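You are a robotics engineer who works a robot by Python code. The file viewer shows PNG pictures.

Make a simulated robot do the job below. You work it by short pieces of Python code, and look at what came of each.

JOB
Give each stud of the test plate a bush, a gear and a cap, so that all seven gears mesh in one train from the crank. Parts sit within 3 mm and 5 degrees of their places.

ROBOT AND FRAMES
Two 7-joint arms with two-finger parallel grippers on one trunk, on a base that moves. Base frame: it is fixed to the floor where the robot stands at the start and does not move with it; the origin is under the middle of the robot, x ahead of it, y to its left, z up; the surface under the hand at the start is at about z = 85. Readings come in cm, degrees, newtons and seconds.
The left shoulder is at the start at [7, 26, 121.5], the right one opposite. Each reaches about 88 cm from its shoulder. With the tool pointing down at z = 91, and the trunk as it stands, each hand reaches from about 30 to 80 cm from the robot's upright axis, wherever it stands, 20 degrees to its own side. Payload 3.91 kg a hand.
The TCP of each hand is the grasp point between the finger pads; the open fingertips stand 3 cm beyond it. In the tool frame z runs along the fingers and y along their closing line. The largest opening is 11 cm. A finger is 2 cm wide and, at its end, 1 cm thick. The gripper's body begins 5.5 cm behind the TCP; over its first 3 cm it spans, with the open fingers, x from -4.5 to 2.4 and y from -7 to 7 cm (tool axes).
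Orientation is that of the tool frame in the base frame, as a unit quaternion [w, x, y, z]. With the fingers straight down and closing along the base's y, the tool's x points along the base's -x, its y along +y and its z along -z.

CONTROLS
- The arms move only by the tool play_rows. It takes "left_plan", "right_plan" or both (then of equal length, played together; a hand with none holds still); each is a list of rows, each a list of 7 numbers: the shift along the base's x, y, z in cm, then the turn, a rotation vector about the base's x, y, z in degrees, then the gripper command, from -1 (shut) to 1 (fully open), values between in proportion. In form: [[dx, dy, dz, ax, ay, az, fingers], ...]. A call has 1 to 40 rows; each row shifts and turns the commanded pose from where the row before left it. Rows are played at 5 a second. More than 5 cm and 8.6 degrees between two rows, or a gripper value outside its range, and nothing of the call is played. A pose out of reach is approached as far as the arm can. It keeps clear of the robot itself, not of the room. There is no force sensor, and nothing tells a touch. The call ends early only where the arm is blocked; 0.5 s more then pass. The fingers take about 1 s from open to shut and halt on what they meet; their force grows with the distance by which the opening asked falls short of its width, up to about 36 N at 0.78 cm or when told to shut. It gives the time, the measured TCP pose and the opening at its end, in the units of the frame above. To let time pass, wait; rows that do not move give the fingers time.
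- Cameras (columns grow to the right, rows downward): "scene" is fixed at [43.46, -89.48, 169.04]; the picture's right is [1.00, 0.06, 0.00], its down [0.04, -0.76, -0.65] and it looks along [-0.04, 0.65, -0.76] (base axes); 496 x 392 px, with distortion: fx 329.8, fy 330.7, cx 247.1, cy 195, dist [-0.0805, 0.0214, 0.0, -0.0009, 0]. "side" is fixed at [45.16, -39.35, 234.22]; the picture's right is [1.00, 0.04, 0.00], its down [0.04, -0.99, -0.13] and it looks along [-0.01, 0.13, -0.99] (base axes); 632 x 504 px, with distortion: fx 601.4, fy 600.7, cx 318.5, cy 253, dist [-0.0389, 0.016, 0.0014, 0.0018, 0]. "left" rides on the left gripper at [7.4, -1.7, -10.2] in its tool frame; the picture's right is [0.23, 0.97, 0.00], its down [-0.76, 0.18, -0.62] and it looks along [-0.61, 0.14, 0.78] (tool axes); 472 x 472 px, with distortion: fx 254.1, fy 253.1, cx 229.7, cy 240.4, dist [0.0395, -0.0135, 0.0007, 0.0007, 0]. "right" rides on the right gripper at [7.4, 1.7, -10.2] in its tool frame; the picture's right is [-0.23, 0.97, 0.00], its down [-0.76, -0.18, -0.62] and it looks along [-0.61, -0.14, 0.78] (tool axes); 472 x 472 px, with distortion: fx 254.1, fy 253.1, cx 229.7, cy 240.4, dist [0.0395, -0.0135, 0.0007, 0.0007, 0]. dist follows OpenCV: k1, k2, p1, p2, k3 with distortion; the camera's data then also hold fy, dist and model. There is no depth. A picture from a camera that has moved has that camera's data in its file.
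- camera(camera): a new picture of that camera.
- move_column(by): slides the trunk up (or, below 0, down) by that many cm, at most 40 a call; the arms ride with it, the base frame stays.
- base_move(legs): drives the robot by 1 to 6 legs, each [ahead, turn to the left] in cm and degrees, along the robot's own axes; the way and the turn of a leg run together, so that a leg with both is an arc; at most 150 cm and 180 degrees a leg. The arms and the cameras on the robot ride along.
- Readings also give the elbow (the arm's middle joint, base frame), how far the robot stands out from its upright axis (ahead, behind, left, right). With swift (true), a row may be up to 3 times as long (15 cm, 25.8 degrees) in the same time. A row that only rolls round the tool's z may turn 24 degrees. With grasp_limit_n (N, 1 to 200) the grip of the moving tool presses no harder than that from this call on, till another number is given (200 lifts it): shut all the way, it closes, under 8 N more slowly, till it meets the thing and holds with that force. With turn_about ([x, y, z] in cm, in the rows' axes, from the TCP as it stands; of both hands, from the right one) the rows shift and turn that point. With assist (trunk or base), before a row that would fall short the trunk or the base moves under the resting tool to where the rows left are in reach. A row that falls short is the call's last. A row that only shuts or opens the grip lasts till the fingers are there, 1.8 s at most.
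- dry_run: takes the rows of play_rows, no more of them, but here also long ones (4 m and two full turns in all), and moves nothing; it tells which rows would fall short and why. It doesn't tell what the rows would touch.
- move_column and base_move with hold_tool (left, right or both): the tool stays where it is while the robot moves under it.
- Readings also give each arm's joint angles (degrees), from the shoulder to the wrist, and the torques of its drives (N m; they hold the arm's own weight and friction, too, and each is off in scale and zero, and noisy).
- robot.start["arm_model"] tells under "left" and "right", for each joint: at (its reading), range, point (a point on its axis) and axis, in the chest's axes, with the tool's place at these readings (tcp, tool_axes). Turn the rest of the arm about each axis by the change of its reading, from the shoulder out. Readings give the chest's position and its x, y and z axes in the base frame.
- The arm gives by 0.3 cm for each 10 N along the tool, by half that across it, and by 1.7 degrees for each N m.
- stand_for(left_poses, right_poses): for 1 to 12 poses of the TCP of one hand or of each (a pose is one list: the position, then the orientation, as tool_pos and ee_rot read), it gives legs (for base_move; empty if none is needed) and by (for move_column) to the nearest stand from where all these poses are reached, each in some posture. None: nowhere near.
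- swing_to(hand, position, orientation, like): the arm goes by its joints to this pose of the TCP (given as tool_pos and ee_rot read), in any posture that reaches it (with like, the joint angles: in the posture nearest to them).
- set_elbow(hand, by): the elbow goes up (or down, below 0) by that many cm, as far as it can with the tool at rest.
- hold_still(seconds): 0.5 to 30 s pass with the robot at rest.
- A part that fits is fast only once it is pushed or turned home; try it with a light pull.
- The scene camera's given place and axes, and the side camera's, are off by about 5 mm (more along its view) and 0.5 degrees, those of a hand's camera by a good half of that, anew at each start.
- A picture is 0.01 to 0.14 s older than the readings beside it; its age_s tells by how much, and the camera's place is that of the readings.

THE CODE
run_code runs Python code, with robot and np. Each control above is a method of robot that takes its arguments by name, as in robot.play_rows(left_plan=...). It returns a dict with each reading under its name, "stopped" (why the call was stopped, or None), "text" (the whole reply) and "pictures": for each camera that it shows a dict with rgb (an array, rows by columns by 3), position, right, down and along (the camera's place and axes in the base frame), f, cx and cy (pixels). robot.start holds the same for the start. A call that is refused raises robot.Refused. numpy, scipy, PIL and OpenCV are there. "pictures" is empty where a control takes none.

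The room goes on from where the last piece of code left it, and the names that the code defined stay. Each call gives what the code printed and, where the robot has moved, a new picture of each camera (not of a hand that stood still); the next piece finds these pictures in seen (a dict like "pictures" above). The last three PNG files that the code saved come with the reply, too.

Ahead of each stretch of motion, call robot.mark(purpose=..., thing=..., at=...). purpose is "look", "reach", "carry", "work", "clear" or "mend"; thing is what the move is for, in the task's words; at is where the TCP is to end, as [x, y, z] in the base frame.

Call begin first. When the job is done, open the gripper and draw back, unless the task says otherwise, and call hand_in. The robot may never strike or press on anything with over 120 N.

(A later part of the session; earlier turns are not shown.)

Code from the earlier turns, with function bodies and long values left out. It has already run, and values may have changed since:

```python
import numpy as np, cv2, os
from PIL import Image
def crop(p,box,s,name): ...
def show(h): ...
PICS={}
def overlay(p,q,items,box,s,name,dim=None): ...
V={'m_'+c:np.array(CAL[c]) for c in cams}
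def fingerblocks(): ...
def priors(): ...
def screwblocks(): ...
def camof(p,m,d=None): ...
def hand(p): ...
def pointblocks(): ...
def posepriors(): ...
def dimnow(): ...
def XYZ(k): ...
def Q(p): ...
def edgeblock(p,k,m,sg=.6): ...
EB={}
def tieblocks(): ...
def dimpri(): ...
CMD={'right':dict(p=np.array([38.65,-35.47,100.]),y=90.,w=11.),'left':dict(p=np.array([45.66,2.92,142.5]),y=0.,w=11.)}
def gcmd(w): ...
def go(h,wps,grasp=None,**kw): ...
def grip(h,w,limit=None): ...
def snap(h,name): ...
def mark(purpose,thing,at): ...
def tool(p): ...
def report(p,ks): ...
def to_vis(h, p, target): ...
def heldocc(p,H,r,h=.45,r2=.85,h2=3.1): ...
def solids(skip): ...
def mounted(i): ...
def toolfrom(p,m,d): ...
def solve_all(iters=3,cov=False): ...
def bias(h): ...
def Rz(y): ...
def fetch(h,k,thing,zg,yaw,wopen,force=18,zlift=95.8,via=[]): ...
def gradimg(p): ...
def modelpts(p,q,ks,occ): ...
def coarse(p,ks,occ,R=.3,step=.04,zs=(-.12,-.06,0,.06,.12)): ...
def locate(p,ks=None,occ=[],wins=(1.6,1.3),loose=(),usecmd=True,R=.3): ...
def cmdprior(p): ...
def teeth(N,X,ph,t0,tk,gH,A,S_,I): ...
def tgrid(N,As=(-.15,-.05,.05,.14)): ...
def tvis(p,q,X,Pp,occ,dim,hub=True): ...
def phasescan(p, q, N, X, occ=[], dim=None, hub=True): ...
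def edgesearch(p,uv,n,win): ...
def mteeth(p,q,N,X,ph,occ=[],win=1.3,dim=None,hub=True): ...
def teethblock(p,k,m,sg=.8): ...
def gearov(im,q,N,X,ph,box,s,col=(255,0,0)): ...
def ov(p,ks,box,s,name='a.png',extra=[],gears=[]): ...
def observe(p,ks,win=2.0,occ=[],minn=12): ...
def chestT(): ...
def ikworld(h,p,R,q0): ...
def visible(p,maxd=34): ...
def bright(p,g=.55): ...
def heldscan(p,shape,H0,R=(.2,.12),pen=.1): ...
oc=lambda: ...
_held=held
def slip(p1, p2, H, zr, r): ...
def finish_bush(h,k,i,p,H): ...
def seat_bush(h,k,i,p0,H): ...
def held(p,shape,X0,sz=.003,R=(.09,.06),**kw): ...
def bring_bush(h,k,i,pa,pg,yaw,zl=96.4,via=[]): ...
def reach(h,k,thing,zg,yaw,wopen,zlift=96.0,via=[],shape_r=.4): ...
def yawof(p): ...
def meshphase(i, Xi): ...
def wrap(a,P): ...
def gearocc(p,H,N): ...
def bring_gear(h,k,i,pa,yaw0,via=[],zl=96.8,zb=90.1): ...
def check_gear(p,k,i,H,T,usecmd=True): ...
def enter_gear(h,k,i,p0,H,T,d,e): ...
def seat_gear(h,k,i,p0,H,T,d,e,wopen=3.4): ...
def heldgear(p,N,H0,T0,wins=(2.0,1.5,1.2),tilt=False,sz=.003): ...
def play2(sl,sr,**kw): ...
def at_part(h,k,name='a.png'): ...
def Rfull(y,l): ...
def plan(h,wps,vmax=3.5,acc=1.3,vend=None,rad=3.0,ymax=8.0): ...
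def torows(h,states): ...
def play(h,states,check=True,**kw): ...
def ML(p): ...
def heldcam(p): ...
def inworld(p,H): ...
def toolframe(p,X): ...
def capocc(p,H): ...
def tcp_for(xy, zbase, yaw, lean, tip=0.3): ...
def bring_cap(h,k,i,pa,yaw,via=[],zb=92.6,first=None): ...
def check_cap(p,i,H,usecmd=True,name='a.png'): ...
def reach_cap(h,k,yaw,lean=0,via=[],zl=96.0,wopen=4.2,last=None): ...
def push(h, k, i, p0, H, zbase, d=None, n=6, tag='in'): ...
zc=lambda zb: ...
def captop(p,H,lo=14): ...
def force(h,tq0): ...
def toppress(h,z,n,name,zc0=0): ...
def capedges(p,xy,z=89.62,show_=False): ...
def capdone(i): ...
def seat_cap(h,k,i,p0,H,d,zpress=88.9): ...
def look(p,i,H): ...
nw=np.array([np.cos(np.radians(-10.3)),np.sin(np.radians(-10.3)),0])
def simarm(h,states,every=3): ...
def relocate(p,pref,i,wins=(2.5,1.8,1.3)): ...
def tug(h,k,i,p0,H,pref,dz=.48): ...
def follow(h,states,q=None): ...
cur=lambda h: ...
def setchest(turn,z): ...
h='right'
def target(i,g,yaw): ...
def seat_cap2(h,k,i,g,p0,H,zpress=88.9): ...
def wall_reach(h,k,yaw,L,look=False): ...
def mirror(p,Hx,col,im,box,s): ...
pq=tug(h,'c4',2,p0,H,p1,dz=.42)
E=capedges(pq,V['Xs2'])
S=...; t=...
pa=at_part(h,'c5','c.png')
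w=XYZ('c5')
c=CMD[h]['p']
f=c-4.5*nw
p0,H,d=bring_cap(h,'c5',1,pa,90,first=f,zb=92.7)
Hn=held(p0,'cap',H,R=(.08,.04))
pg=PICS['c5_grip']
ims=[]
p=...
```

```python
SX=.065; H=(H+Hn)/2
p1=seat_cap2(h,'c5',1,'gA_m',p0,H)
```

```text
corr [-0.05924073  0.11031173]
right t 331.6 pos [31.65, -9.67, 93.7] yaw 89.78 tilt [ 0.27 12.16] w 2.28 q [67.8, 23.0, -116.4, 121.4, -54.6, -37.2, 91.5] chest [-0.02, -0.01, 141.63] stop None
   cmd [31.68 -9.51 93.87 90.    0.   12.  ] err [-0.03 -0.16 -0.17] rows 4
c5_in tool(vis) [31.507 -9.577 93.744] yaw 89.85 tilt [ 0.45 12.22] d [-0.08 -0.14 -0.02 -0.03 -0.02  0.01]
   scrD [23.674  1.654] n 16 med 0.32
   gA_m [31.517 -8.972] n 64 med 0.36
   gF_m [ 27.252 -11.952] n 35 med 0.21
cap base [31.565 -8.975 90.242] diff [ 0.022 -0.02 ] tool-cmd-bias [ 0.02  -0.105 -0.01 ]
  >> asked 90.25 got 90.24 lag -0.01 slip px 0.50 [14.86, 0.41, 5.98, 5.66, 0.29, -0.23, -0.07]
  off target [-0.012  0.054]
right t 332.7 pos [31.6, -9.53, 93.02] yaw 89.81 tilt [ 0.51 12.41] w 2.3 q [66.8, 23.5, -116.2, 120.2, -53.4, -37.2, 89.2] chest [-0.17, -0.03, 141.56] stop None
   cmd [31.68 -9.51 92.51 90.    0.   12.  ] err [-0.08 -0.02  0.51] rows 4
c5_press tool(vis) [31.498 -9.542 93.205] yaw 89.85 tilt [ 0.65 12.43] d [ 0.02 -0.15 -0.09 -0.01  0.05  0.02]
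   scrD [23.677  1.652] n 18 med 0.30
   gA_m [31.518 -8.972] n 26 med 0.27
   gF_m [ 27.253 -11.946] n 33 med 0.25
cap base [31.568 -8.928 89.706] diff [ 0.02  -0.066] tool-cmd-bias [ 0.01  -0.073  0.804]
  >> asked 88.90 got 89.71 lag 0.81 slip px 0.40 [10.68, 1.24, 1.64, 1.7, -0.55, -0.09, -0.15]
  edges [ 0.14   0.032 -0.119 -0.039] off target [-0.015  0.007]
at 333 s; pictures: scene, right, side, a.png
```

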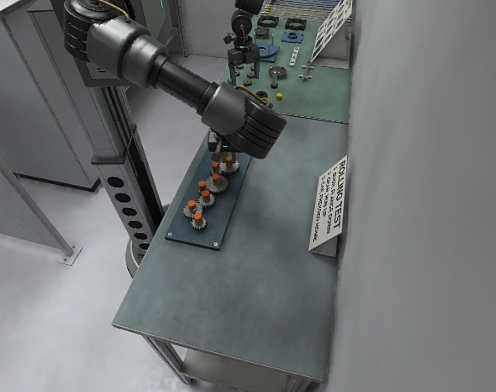

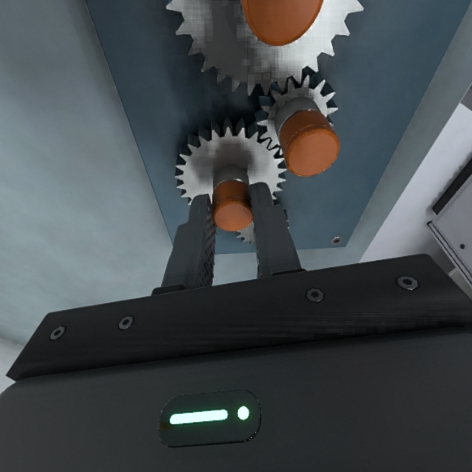

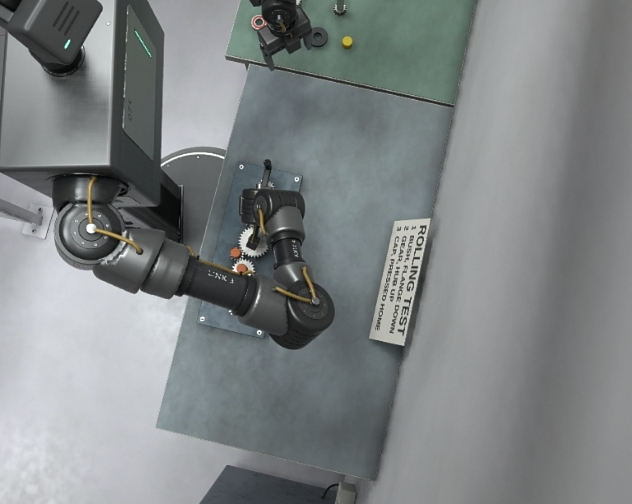

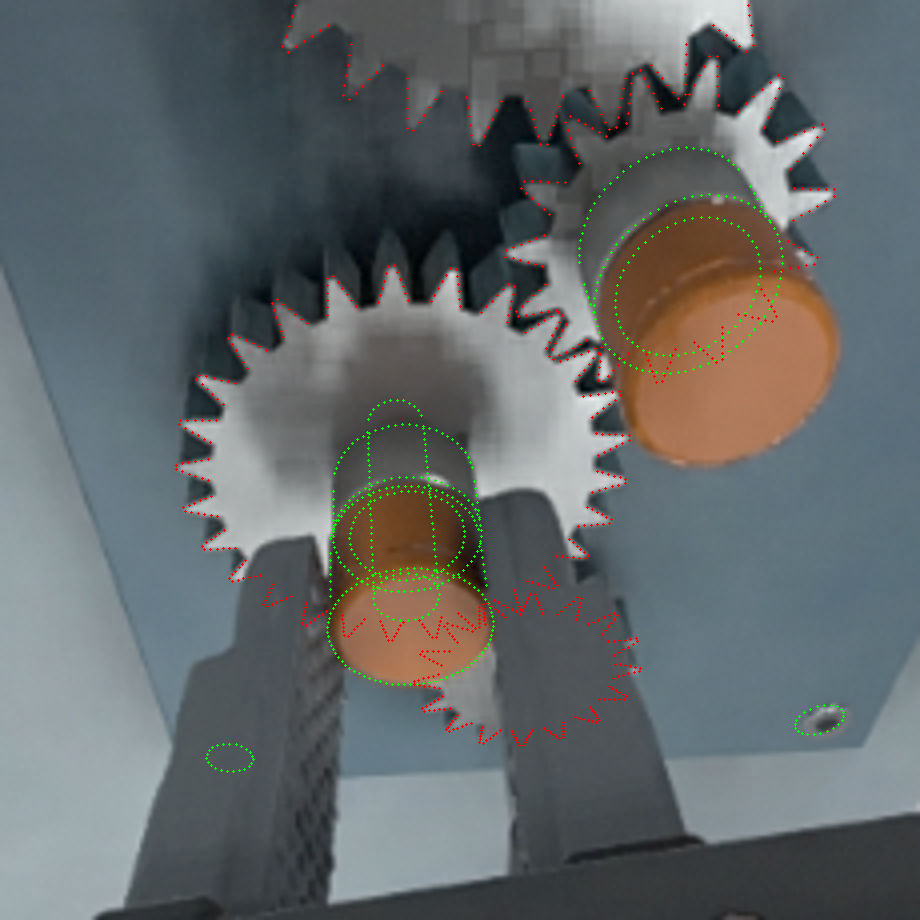

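```python
pq=tug(h,'c5',1,p0,H,p1,dz=.42)
```

```text
right t 333.4 pos [31.6, -9.52, 93.02] yaw 89.73 tilt [ 0.6  12.16] w 2.29 q [66.9, 23.3, -116.2, 120.4, -53.9, -37.3, 89.9] chest [-0.04, -0.06, 141.51] stop None
   cmd [31.68 -9.51 93.07 90.    0.   12.  ] err [-0.08 -0.01 -0.05] rows 2
right t 334.6 pos [31.65, -9.53, 93.14] yaw 89.71 tilt [ 0.44 12.17] w 2.4 q [66.8, 23.4, -116.2, 120.2, -53.8, -37.2, 89.5] chest [-0.01, -0.03, 141.54] stop None
   cmd [31.68 -9.51 93.07 90.    0.   12.  ] err [-0.03 -0.02  0.07] rows 1
right t 335.6 pos [31.54, -9.54, 93.1] yaw 89.86 tilt [ 0.26 12.17] w 2.4 q [66.9, 23.3, -116.1, 120.4, -54.1, -37.1, 90.0] chest [0.19, -0.01, 141.58] stop None
   cmd [31.68 -9.51 93.49 90.    0.   12.  ] err [-0.14 -0.03 -0.39] rows 4
c5_zero tool(vis) [31.512 -9.525 93.103] yaw 89.95 tilt [ 0.43 12.22] d [-0.08 -0.11 -0.01  0.02 -0.05 -0.02]
   scrD [23.664  1.657] n 20 med 0.26
   gA_m [31.517 -8.972] n 31 med 0.26
   gF_m [ 27.253 -11.946] n 36 med 0.17
c5_zero [31.512 -9.525 93.103] foot [31.568 -8.923 89.601] captop 231.73 [ 0.124  0.045 -0.113 -0.036]
c5_tug tool(vis) [31.515 -9.533 93.248] yaw 89.91 tilt [ 0.32 12.21] d [-0.07 -0.13  0.01 -0.02 -0.02  0.  ]
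   scrD [23.668  1.66 ] n 22 med 0.26
   gA_m [31.517 -8.97 ] n 24 med 0.24
   gF_m [ 27.252 -11.945] n 34 med 0.21
c5_tug [31.515 -9.533 93.248] foot [31.565 -8.933 89.747] captop 230.13 [ 0.136  0.045 -0.125 -0.027]
at 336 s; pictures: scene, side, a.png
```

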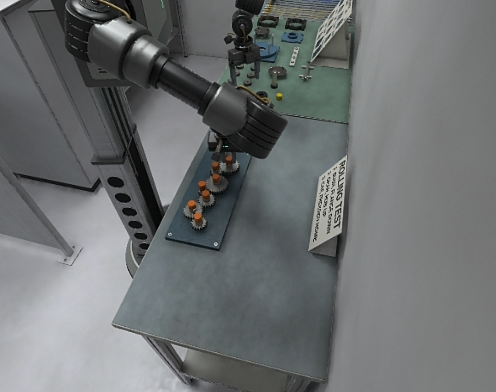

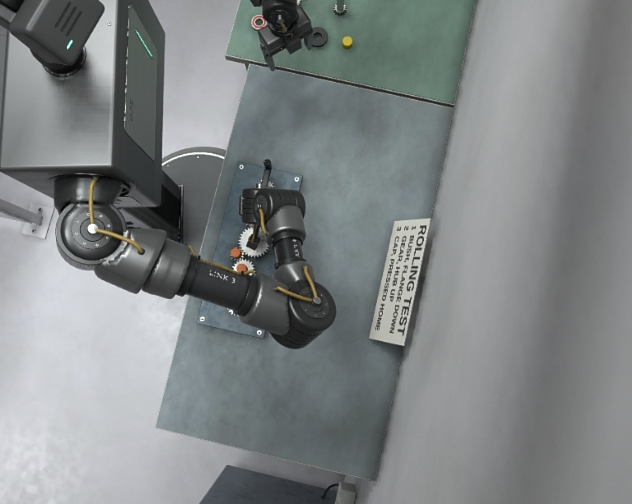

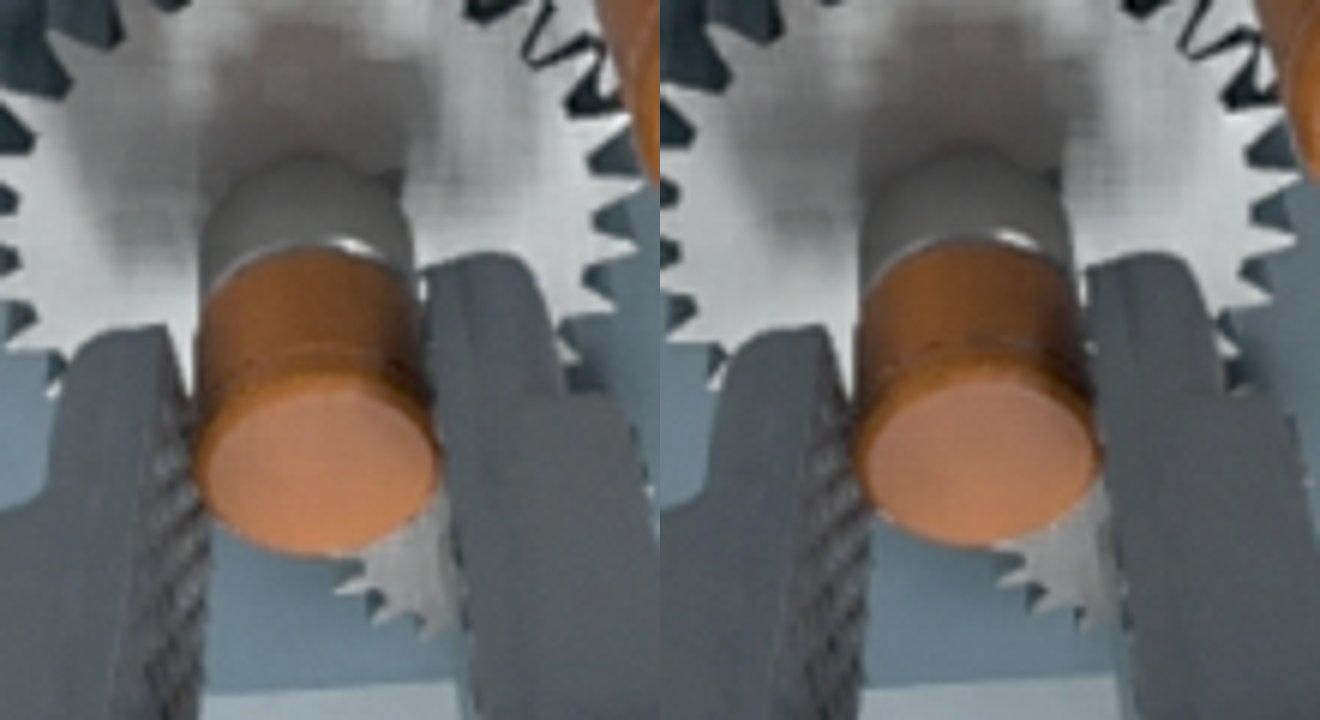

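```python
capdone(1); c=CMD[h]['p'].copy()
mark('clear','cap',[46,-30,105]); grip(h,3.4,limit=200)
go(h,[(c+[0,-.7,3.8],None,3.4),([46,-30,105],90,10,12)],rad=[1.5],vend=1.0)
ps=robot.camera(camera='side')['pictures']['side']; pc_=robot.camera(camera='scene')['pictures']['scene']
crop(ps,(190,150,310,345),6,'a.png'); crop(pc_,(155,120,265,260),7,'b.png')
```

```text
right t 336.4 pos [31.6, -9.53, 93.19] yaw 89.80 tilt [ 0.43 12.33] w 3.37 q [67.1, 23.3, -116.1, 120.6, -54.2, -37.1, 90.2] chest [0.17, -0.01, 141.58] stop None
   cmd [31.68 -9.51 93.49 90.    3.4  12.  ] err [-0.08 -0.02 -0.3 ] rows 1
right t 339.0 pos [45.92, -29.93, 104.78] yaw 90.03 tilt [ 0.24 12.32] w 10.02 q [88.2, 55.9, -112.2, 113.6, -57.6, -4.1, 58.1] chest [0.19, 0.0, 141.76] stop None
   cmd [ 46. -30. 105.  90.  10.  12.] err [-0.08  0.07 -0.22] rows 11
at 339 s; pictures: scene, right, side, a.png, b.png
```

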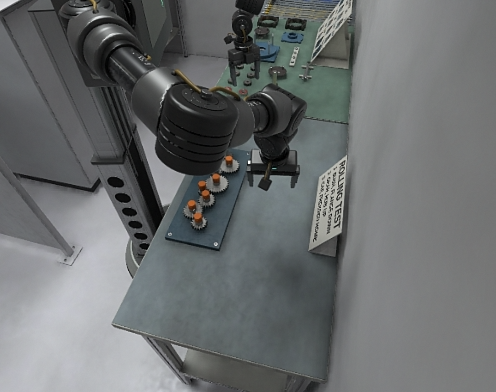

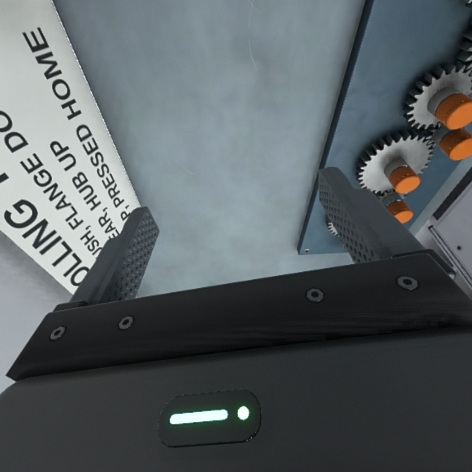

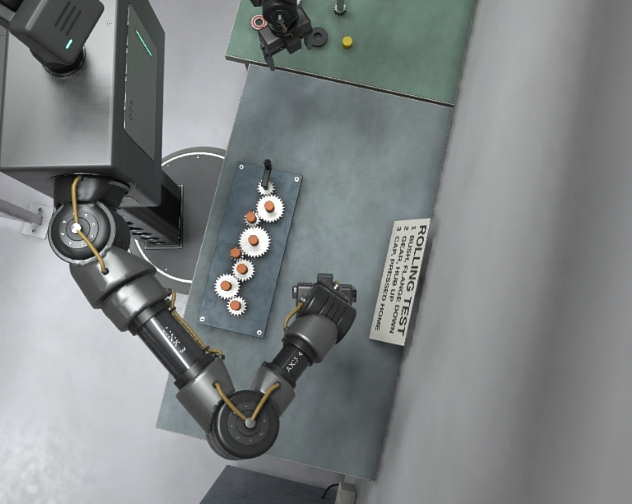

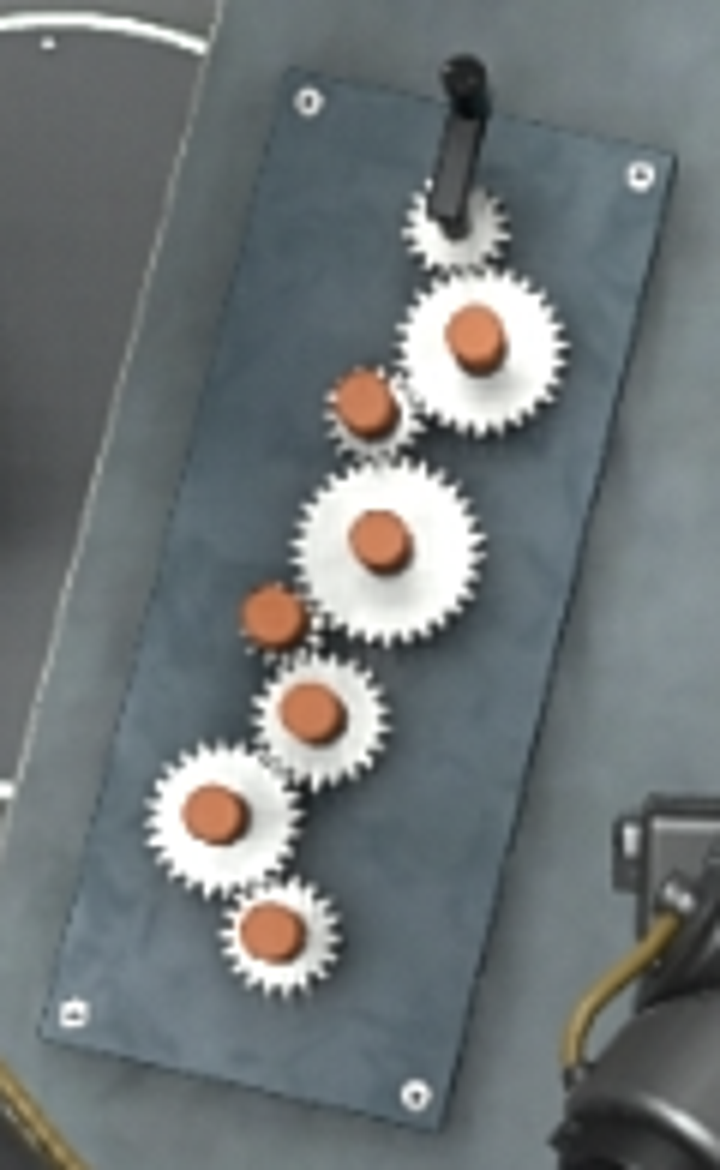

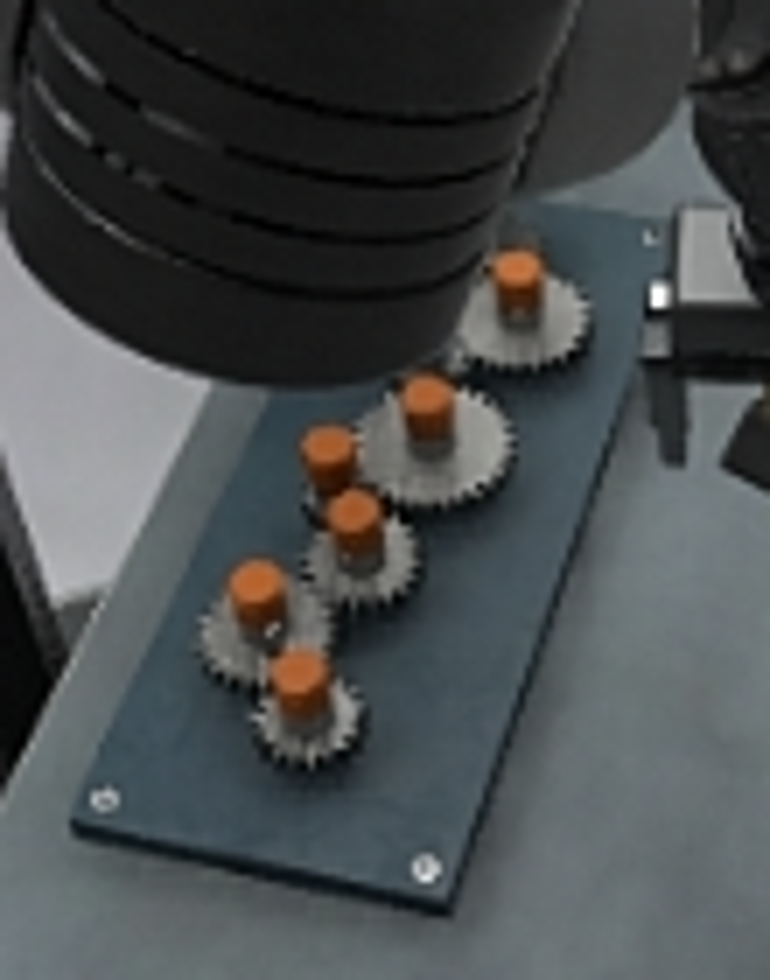

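```python
pr=snap('right','final_r'); V['d_final_r']=V['d_c5_tug'].copy(); g=locate(pr,usecmd=False); report(pr,g)
a=ov(bright(pr,.7),[k for k in visible(pr) if k.endswith('_m')],(340,30,472,240),5,None,extra=[('cap',np.r_[V['Xs%d'%i],89.64]) for i in (2,3,4,5)])
Image.fromarray(a).save('a.png')
s0=robot.start['pictures']['side']['rgb']; Image.fromarray(np.hstack([s0,ps['rgb']])).save('b.png')
s0=robot.start['pictures']['scene']['rgb']; Image.fromarray(np.hstack([s0,pc_['rgb']])).resize((1488,588),Image.BICUBIC).save('c.png')
show('left'); show('right')
```

```text
final_r tool(vis) [ 45.759 -29.855 104.955] yaw 90.00 tilt [ 0.39 12.28] d [-0. -0.  0. -0. -0.  0.]
left t 339.0 pos [35.29, 25.59, 102.9] yaw -56.43 tilt [ 3.11 -4.14] w 9.0 q [85.2, 38.2, -116.3, 130.4, -64.7, -24.1, 117.5] chest [0.19, 0.0, 141.76] stop None
right t 339.0 pos [45.92, -29.93, 104.78] yaw 90.03 tilt [ 0.24 12.32] w 10.02 q [88.2, 55.9, -112.2, 113.6, -57.6, -4.1, 58.1] chest [0.19, 0.0, 141.76] stop None
at 339 s; pictures: a.png, b.png, c.png
```

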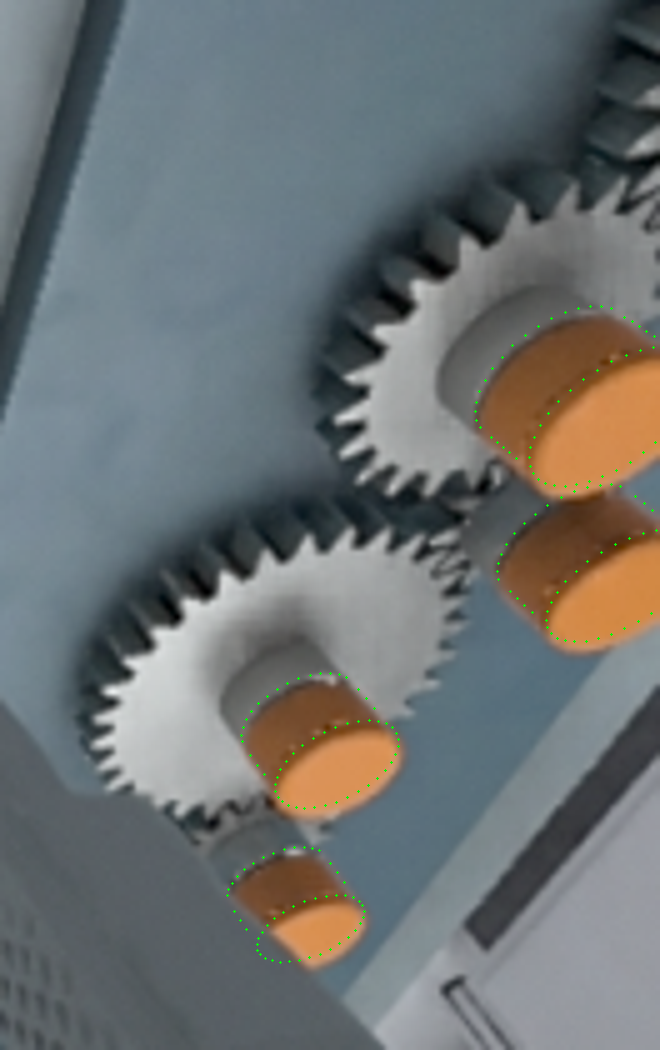

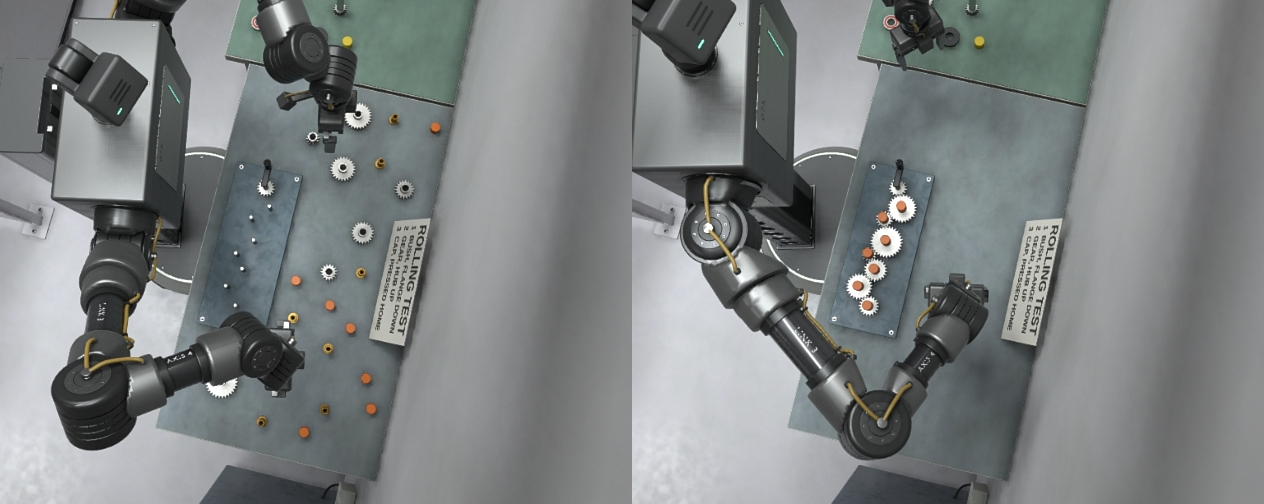

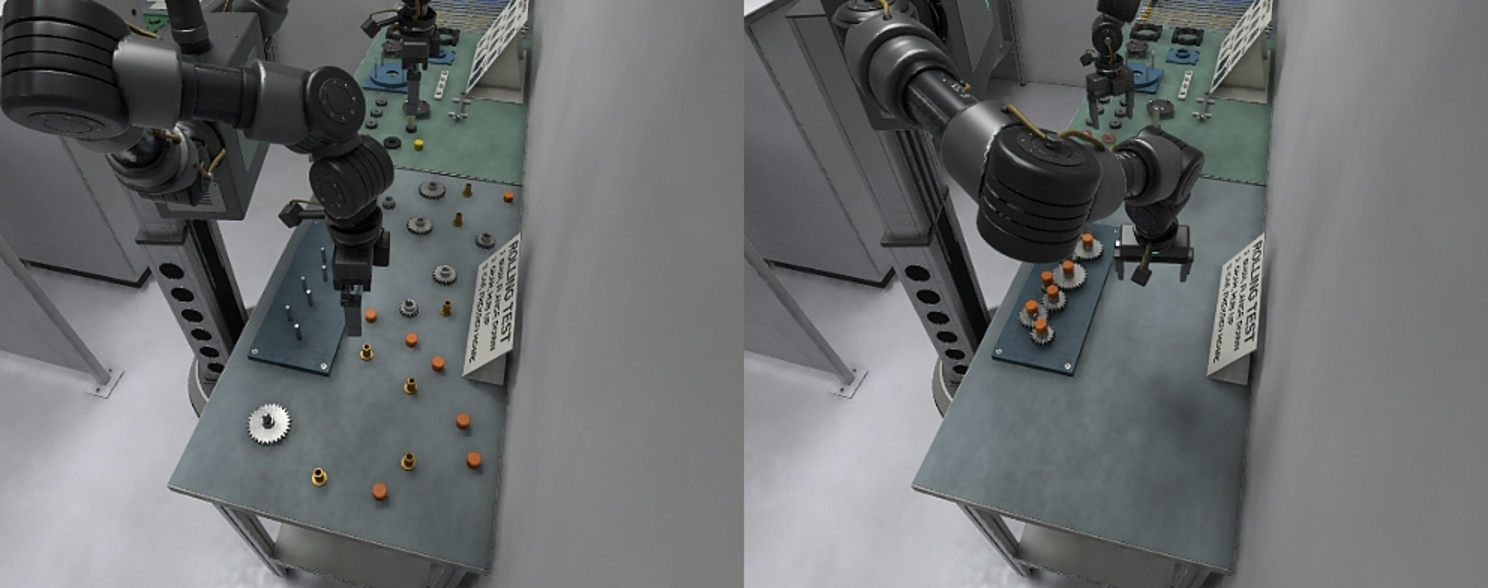

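Request:
hand_in()

```text
Handed in.
```

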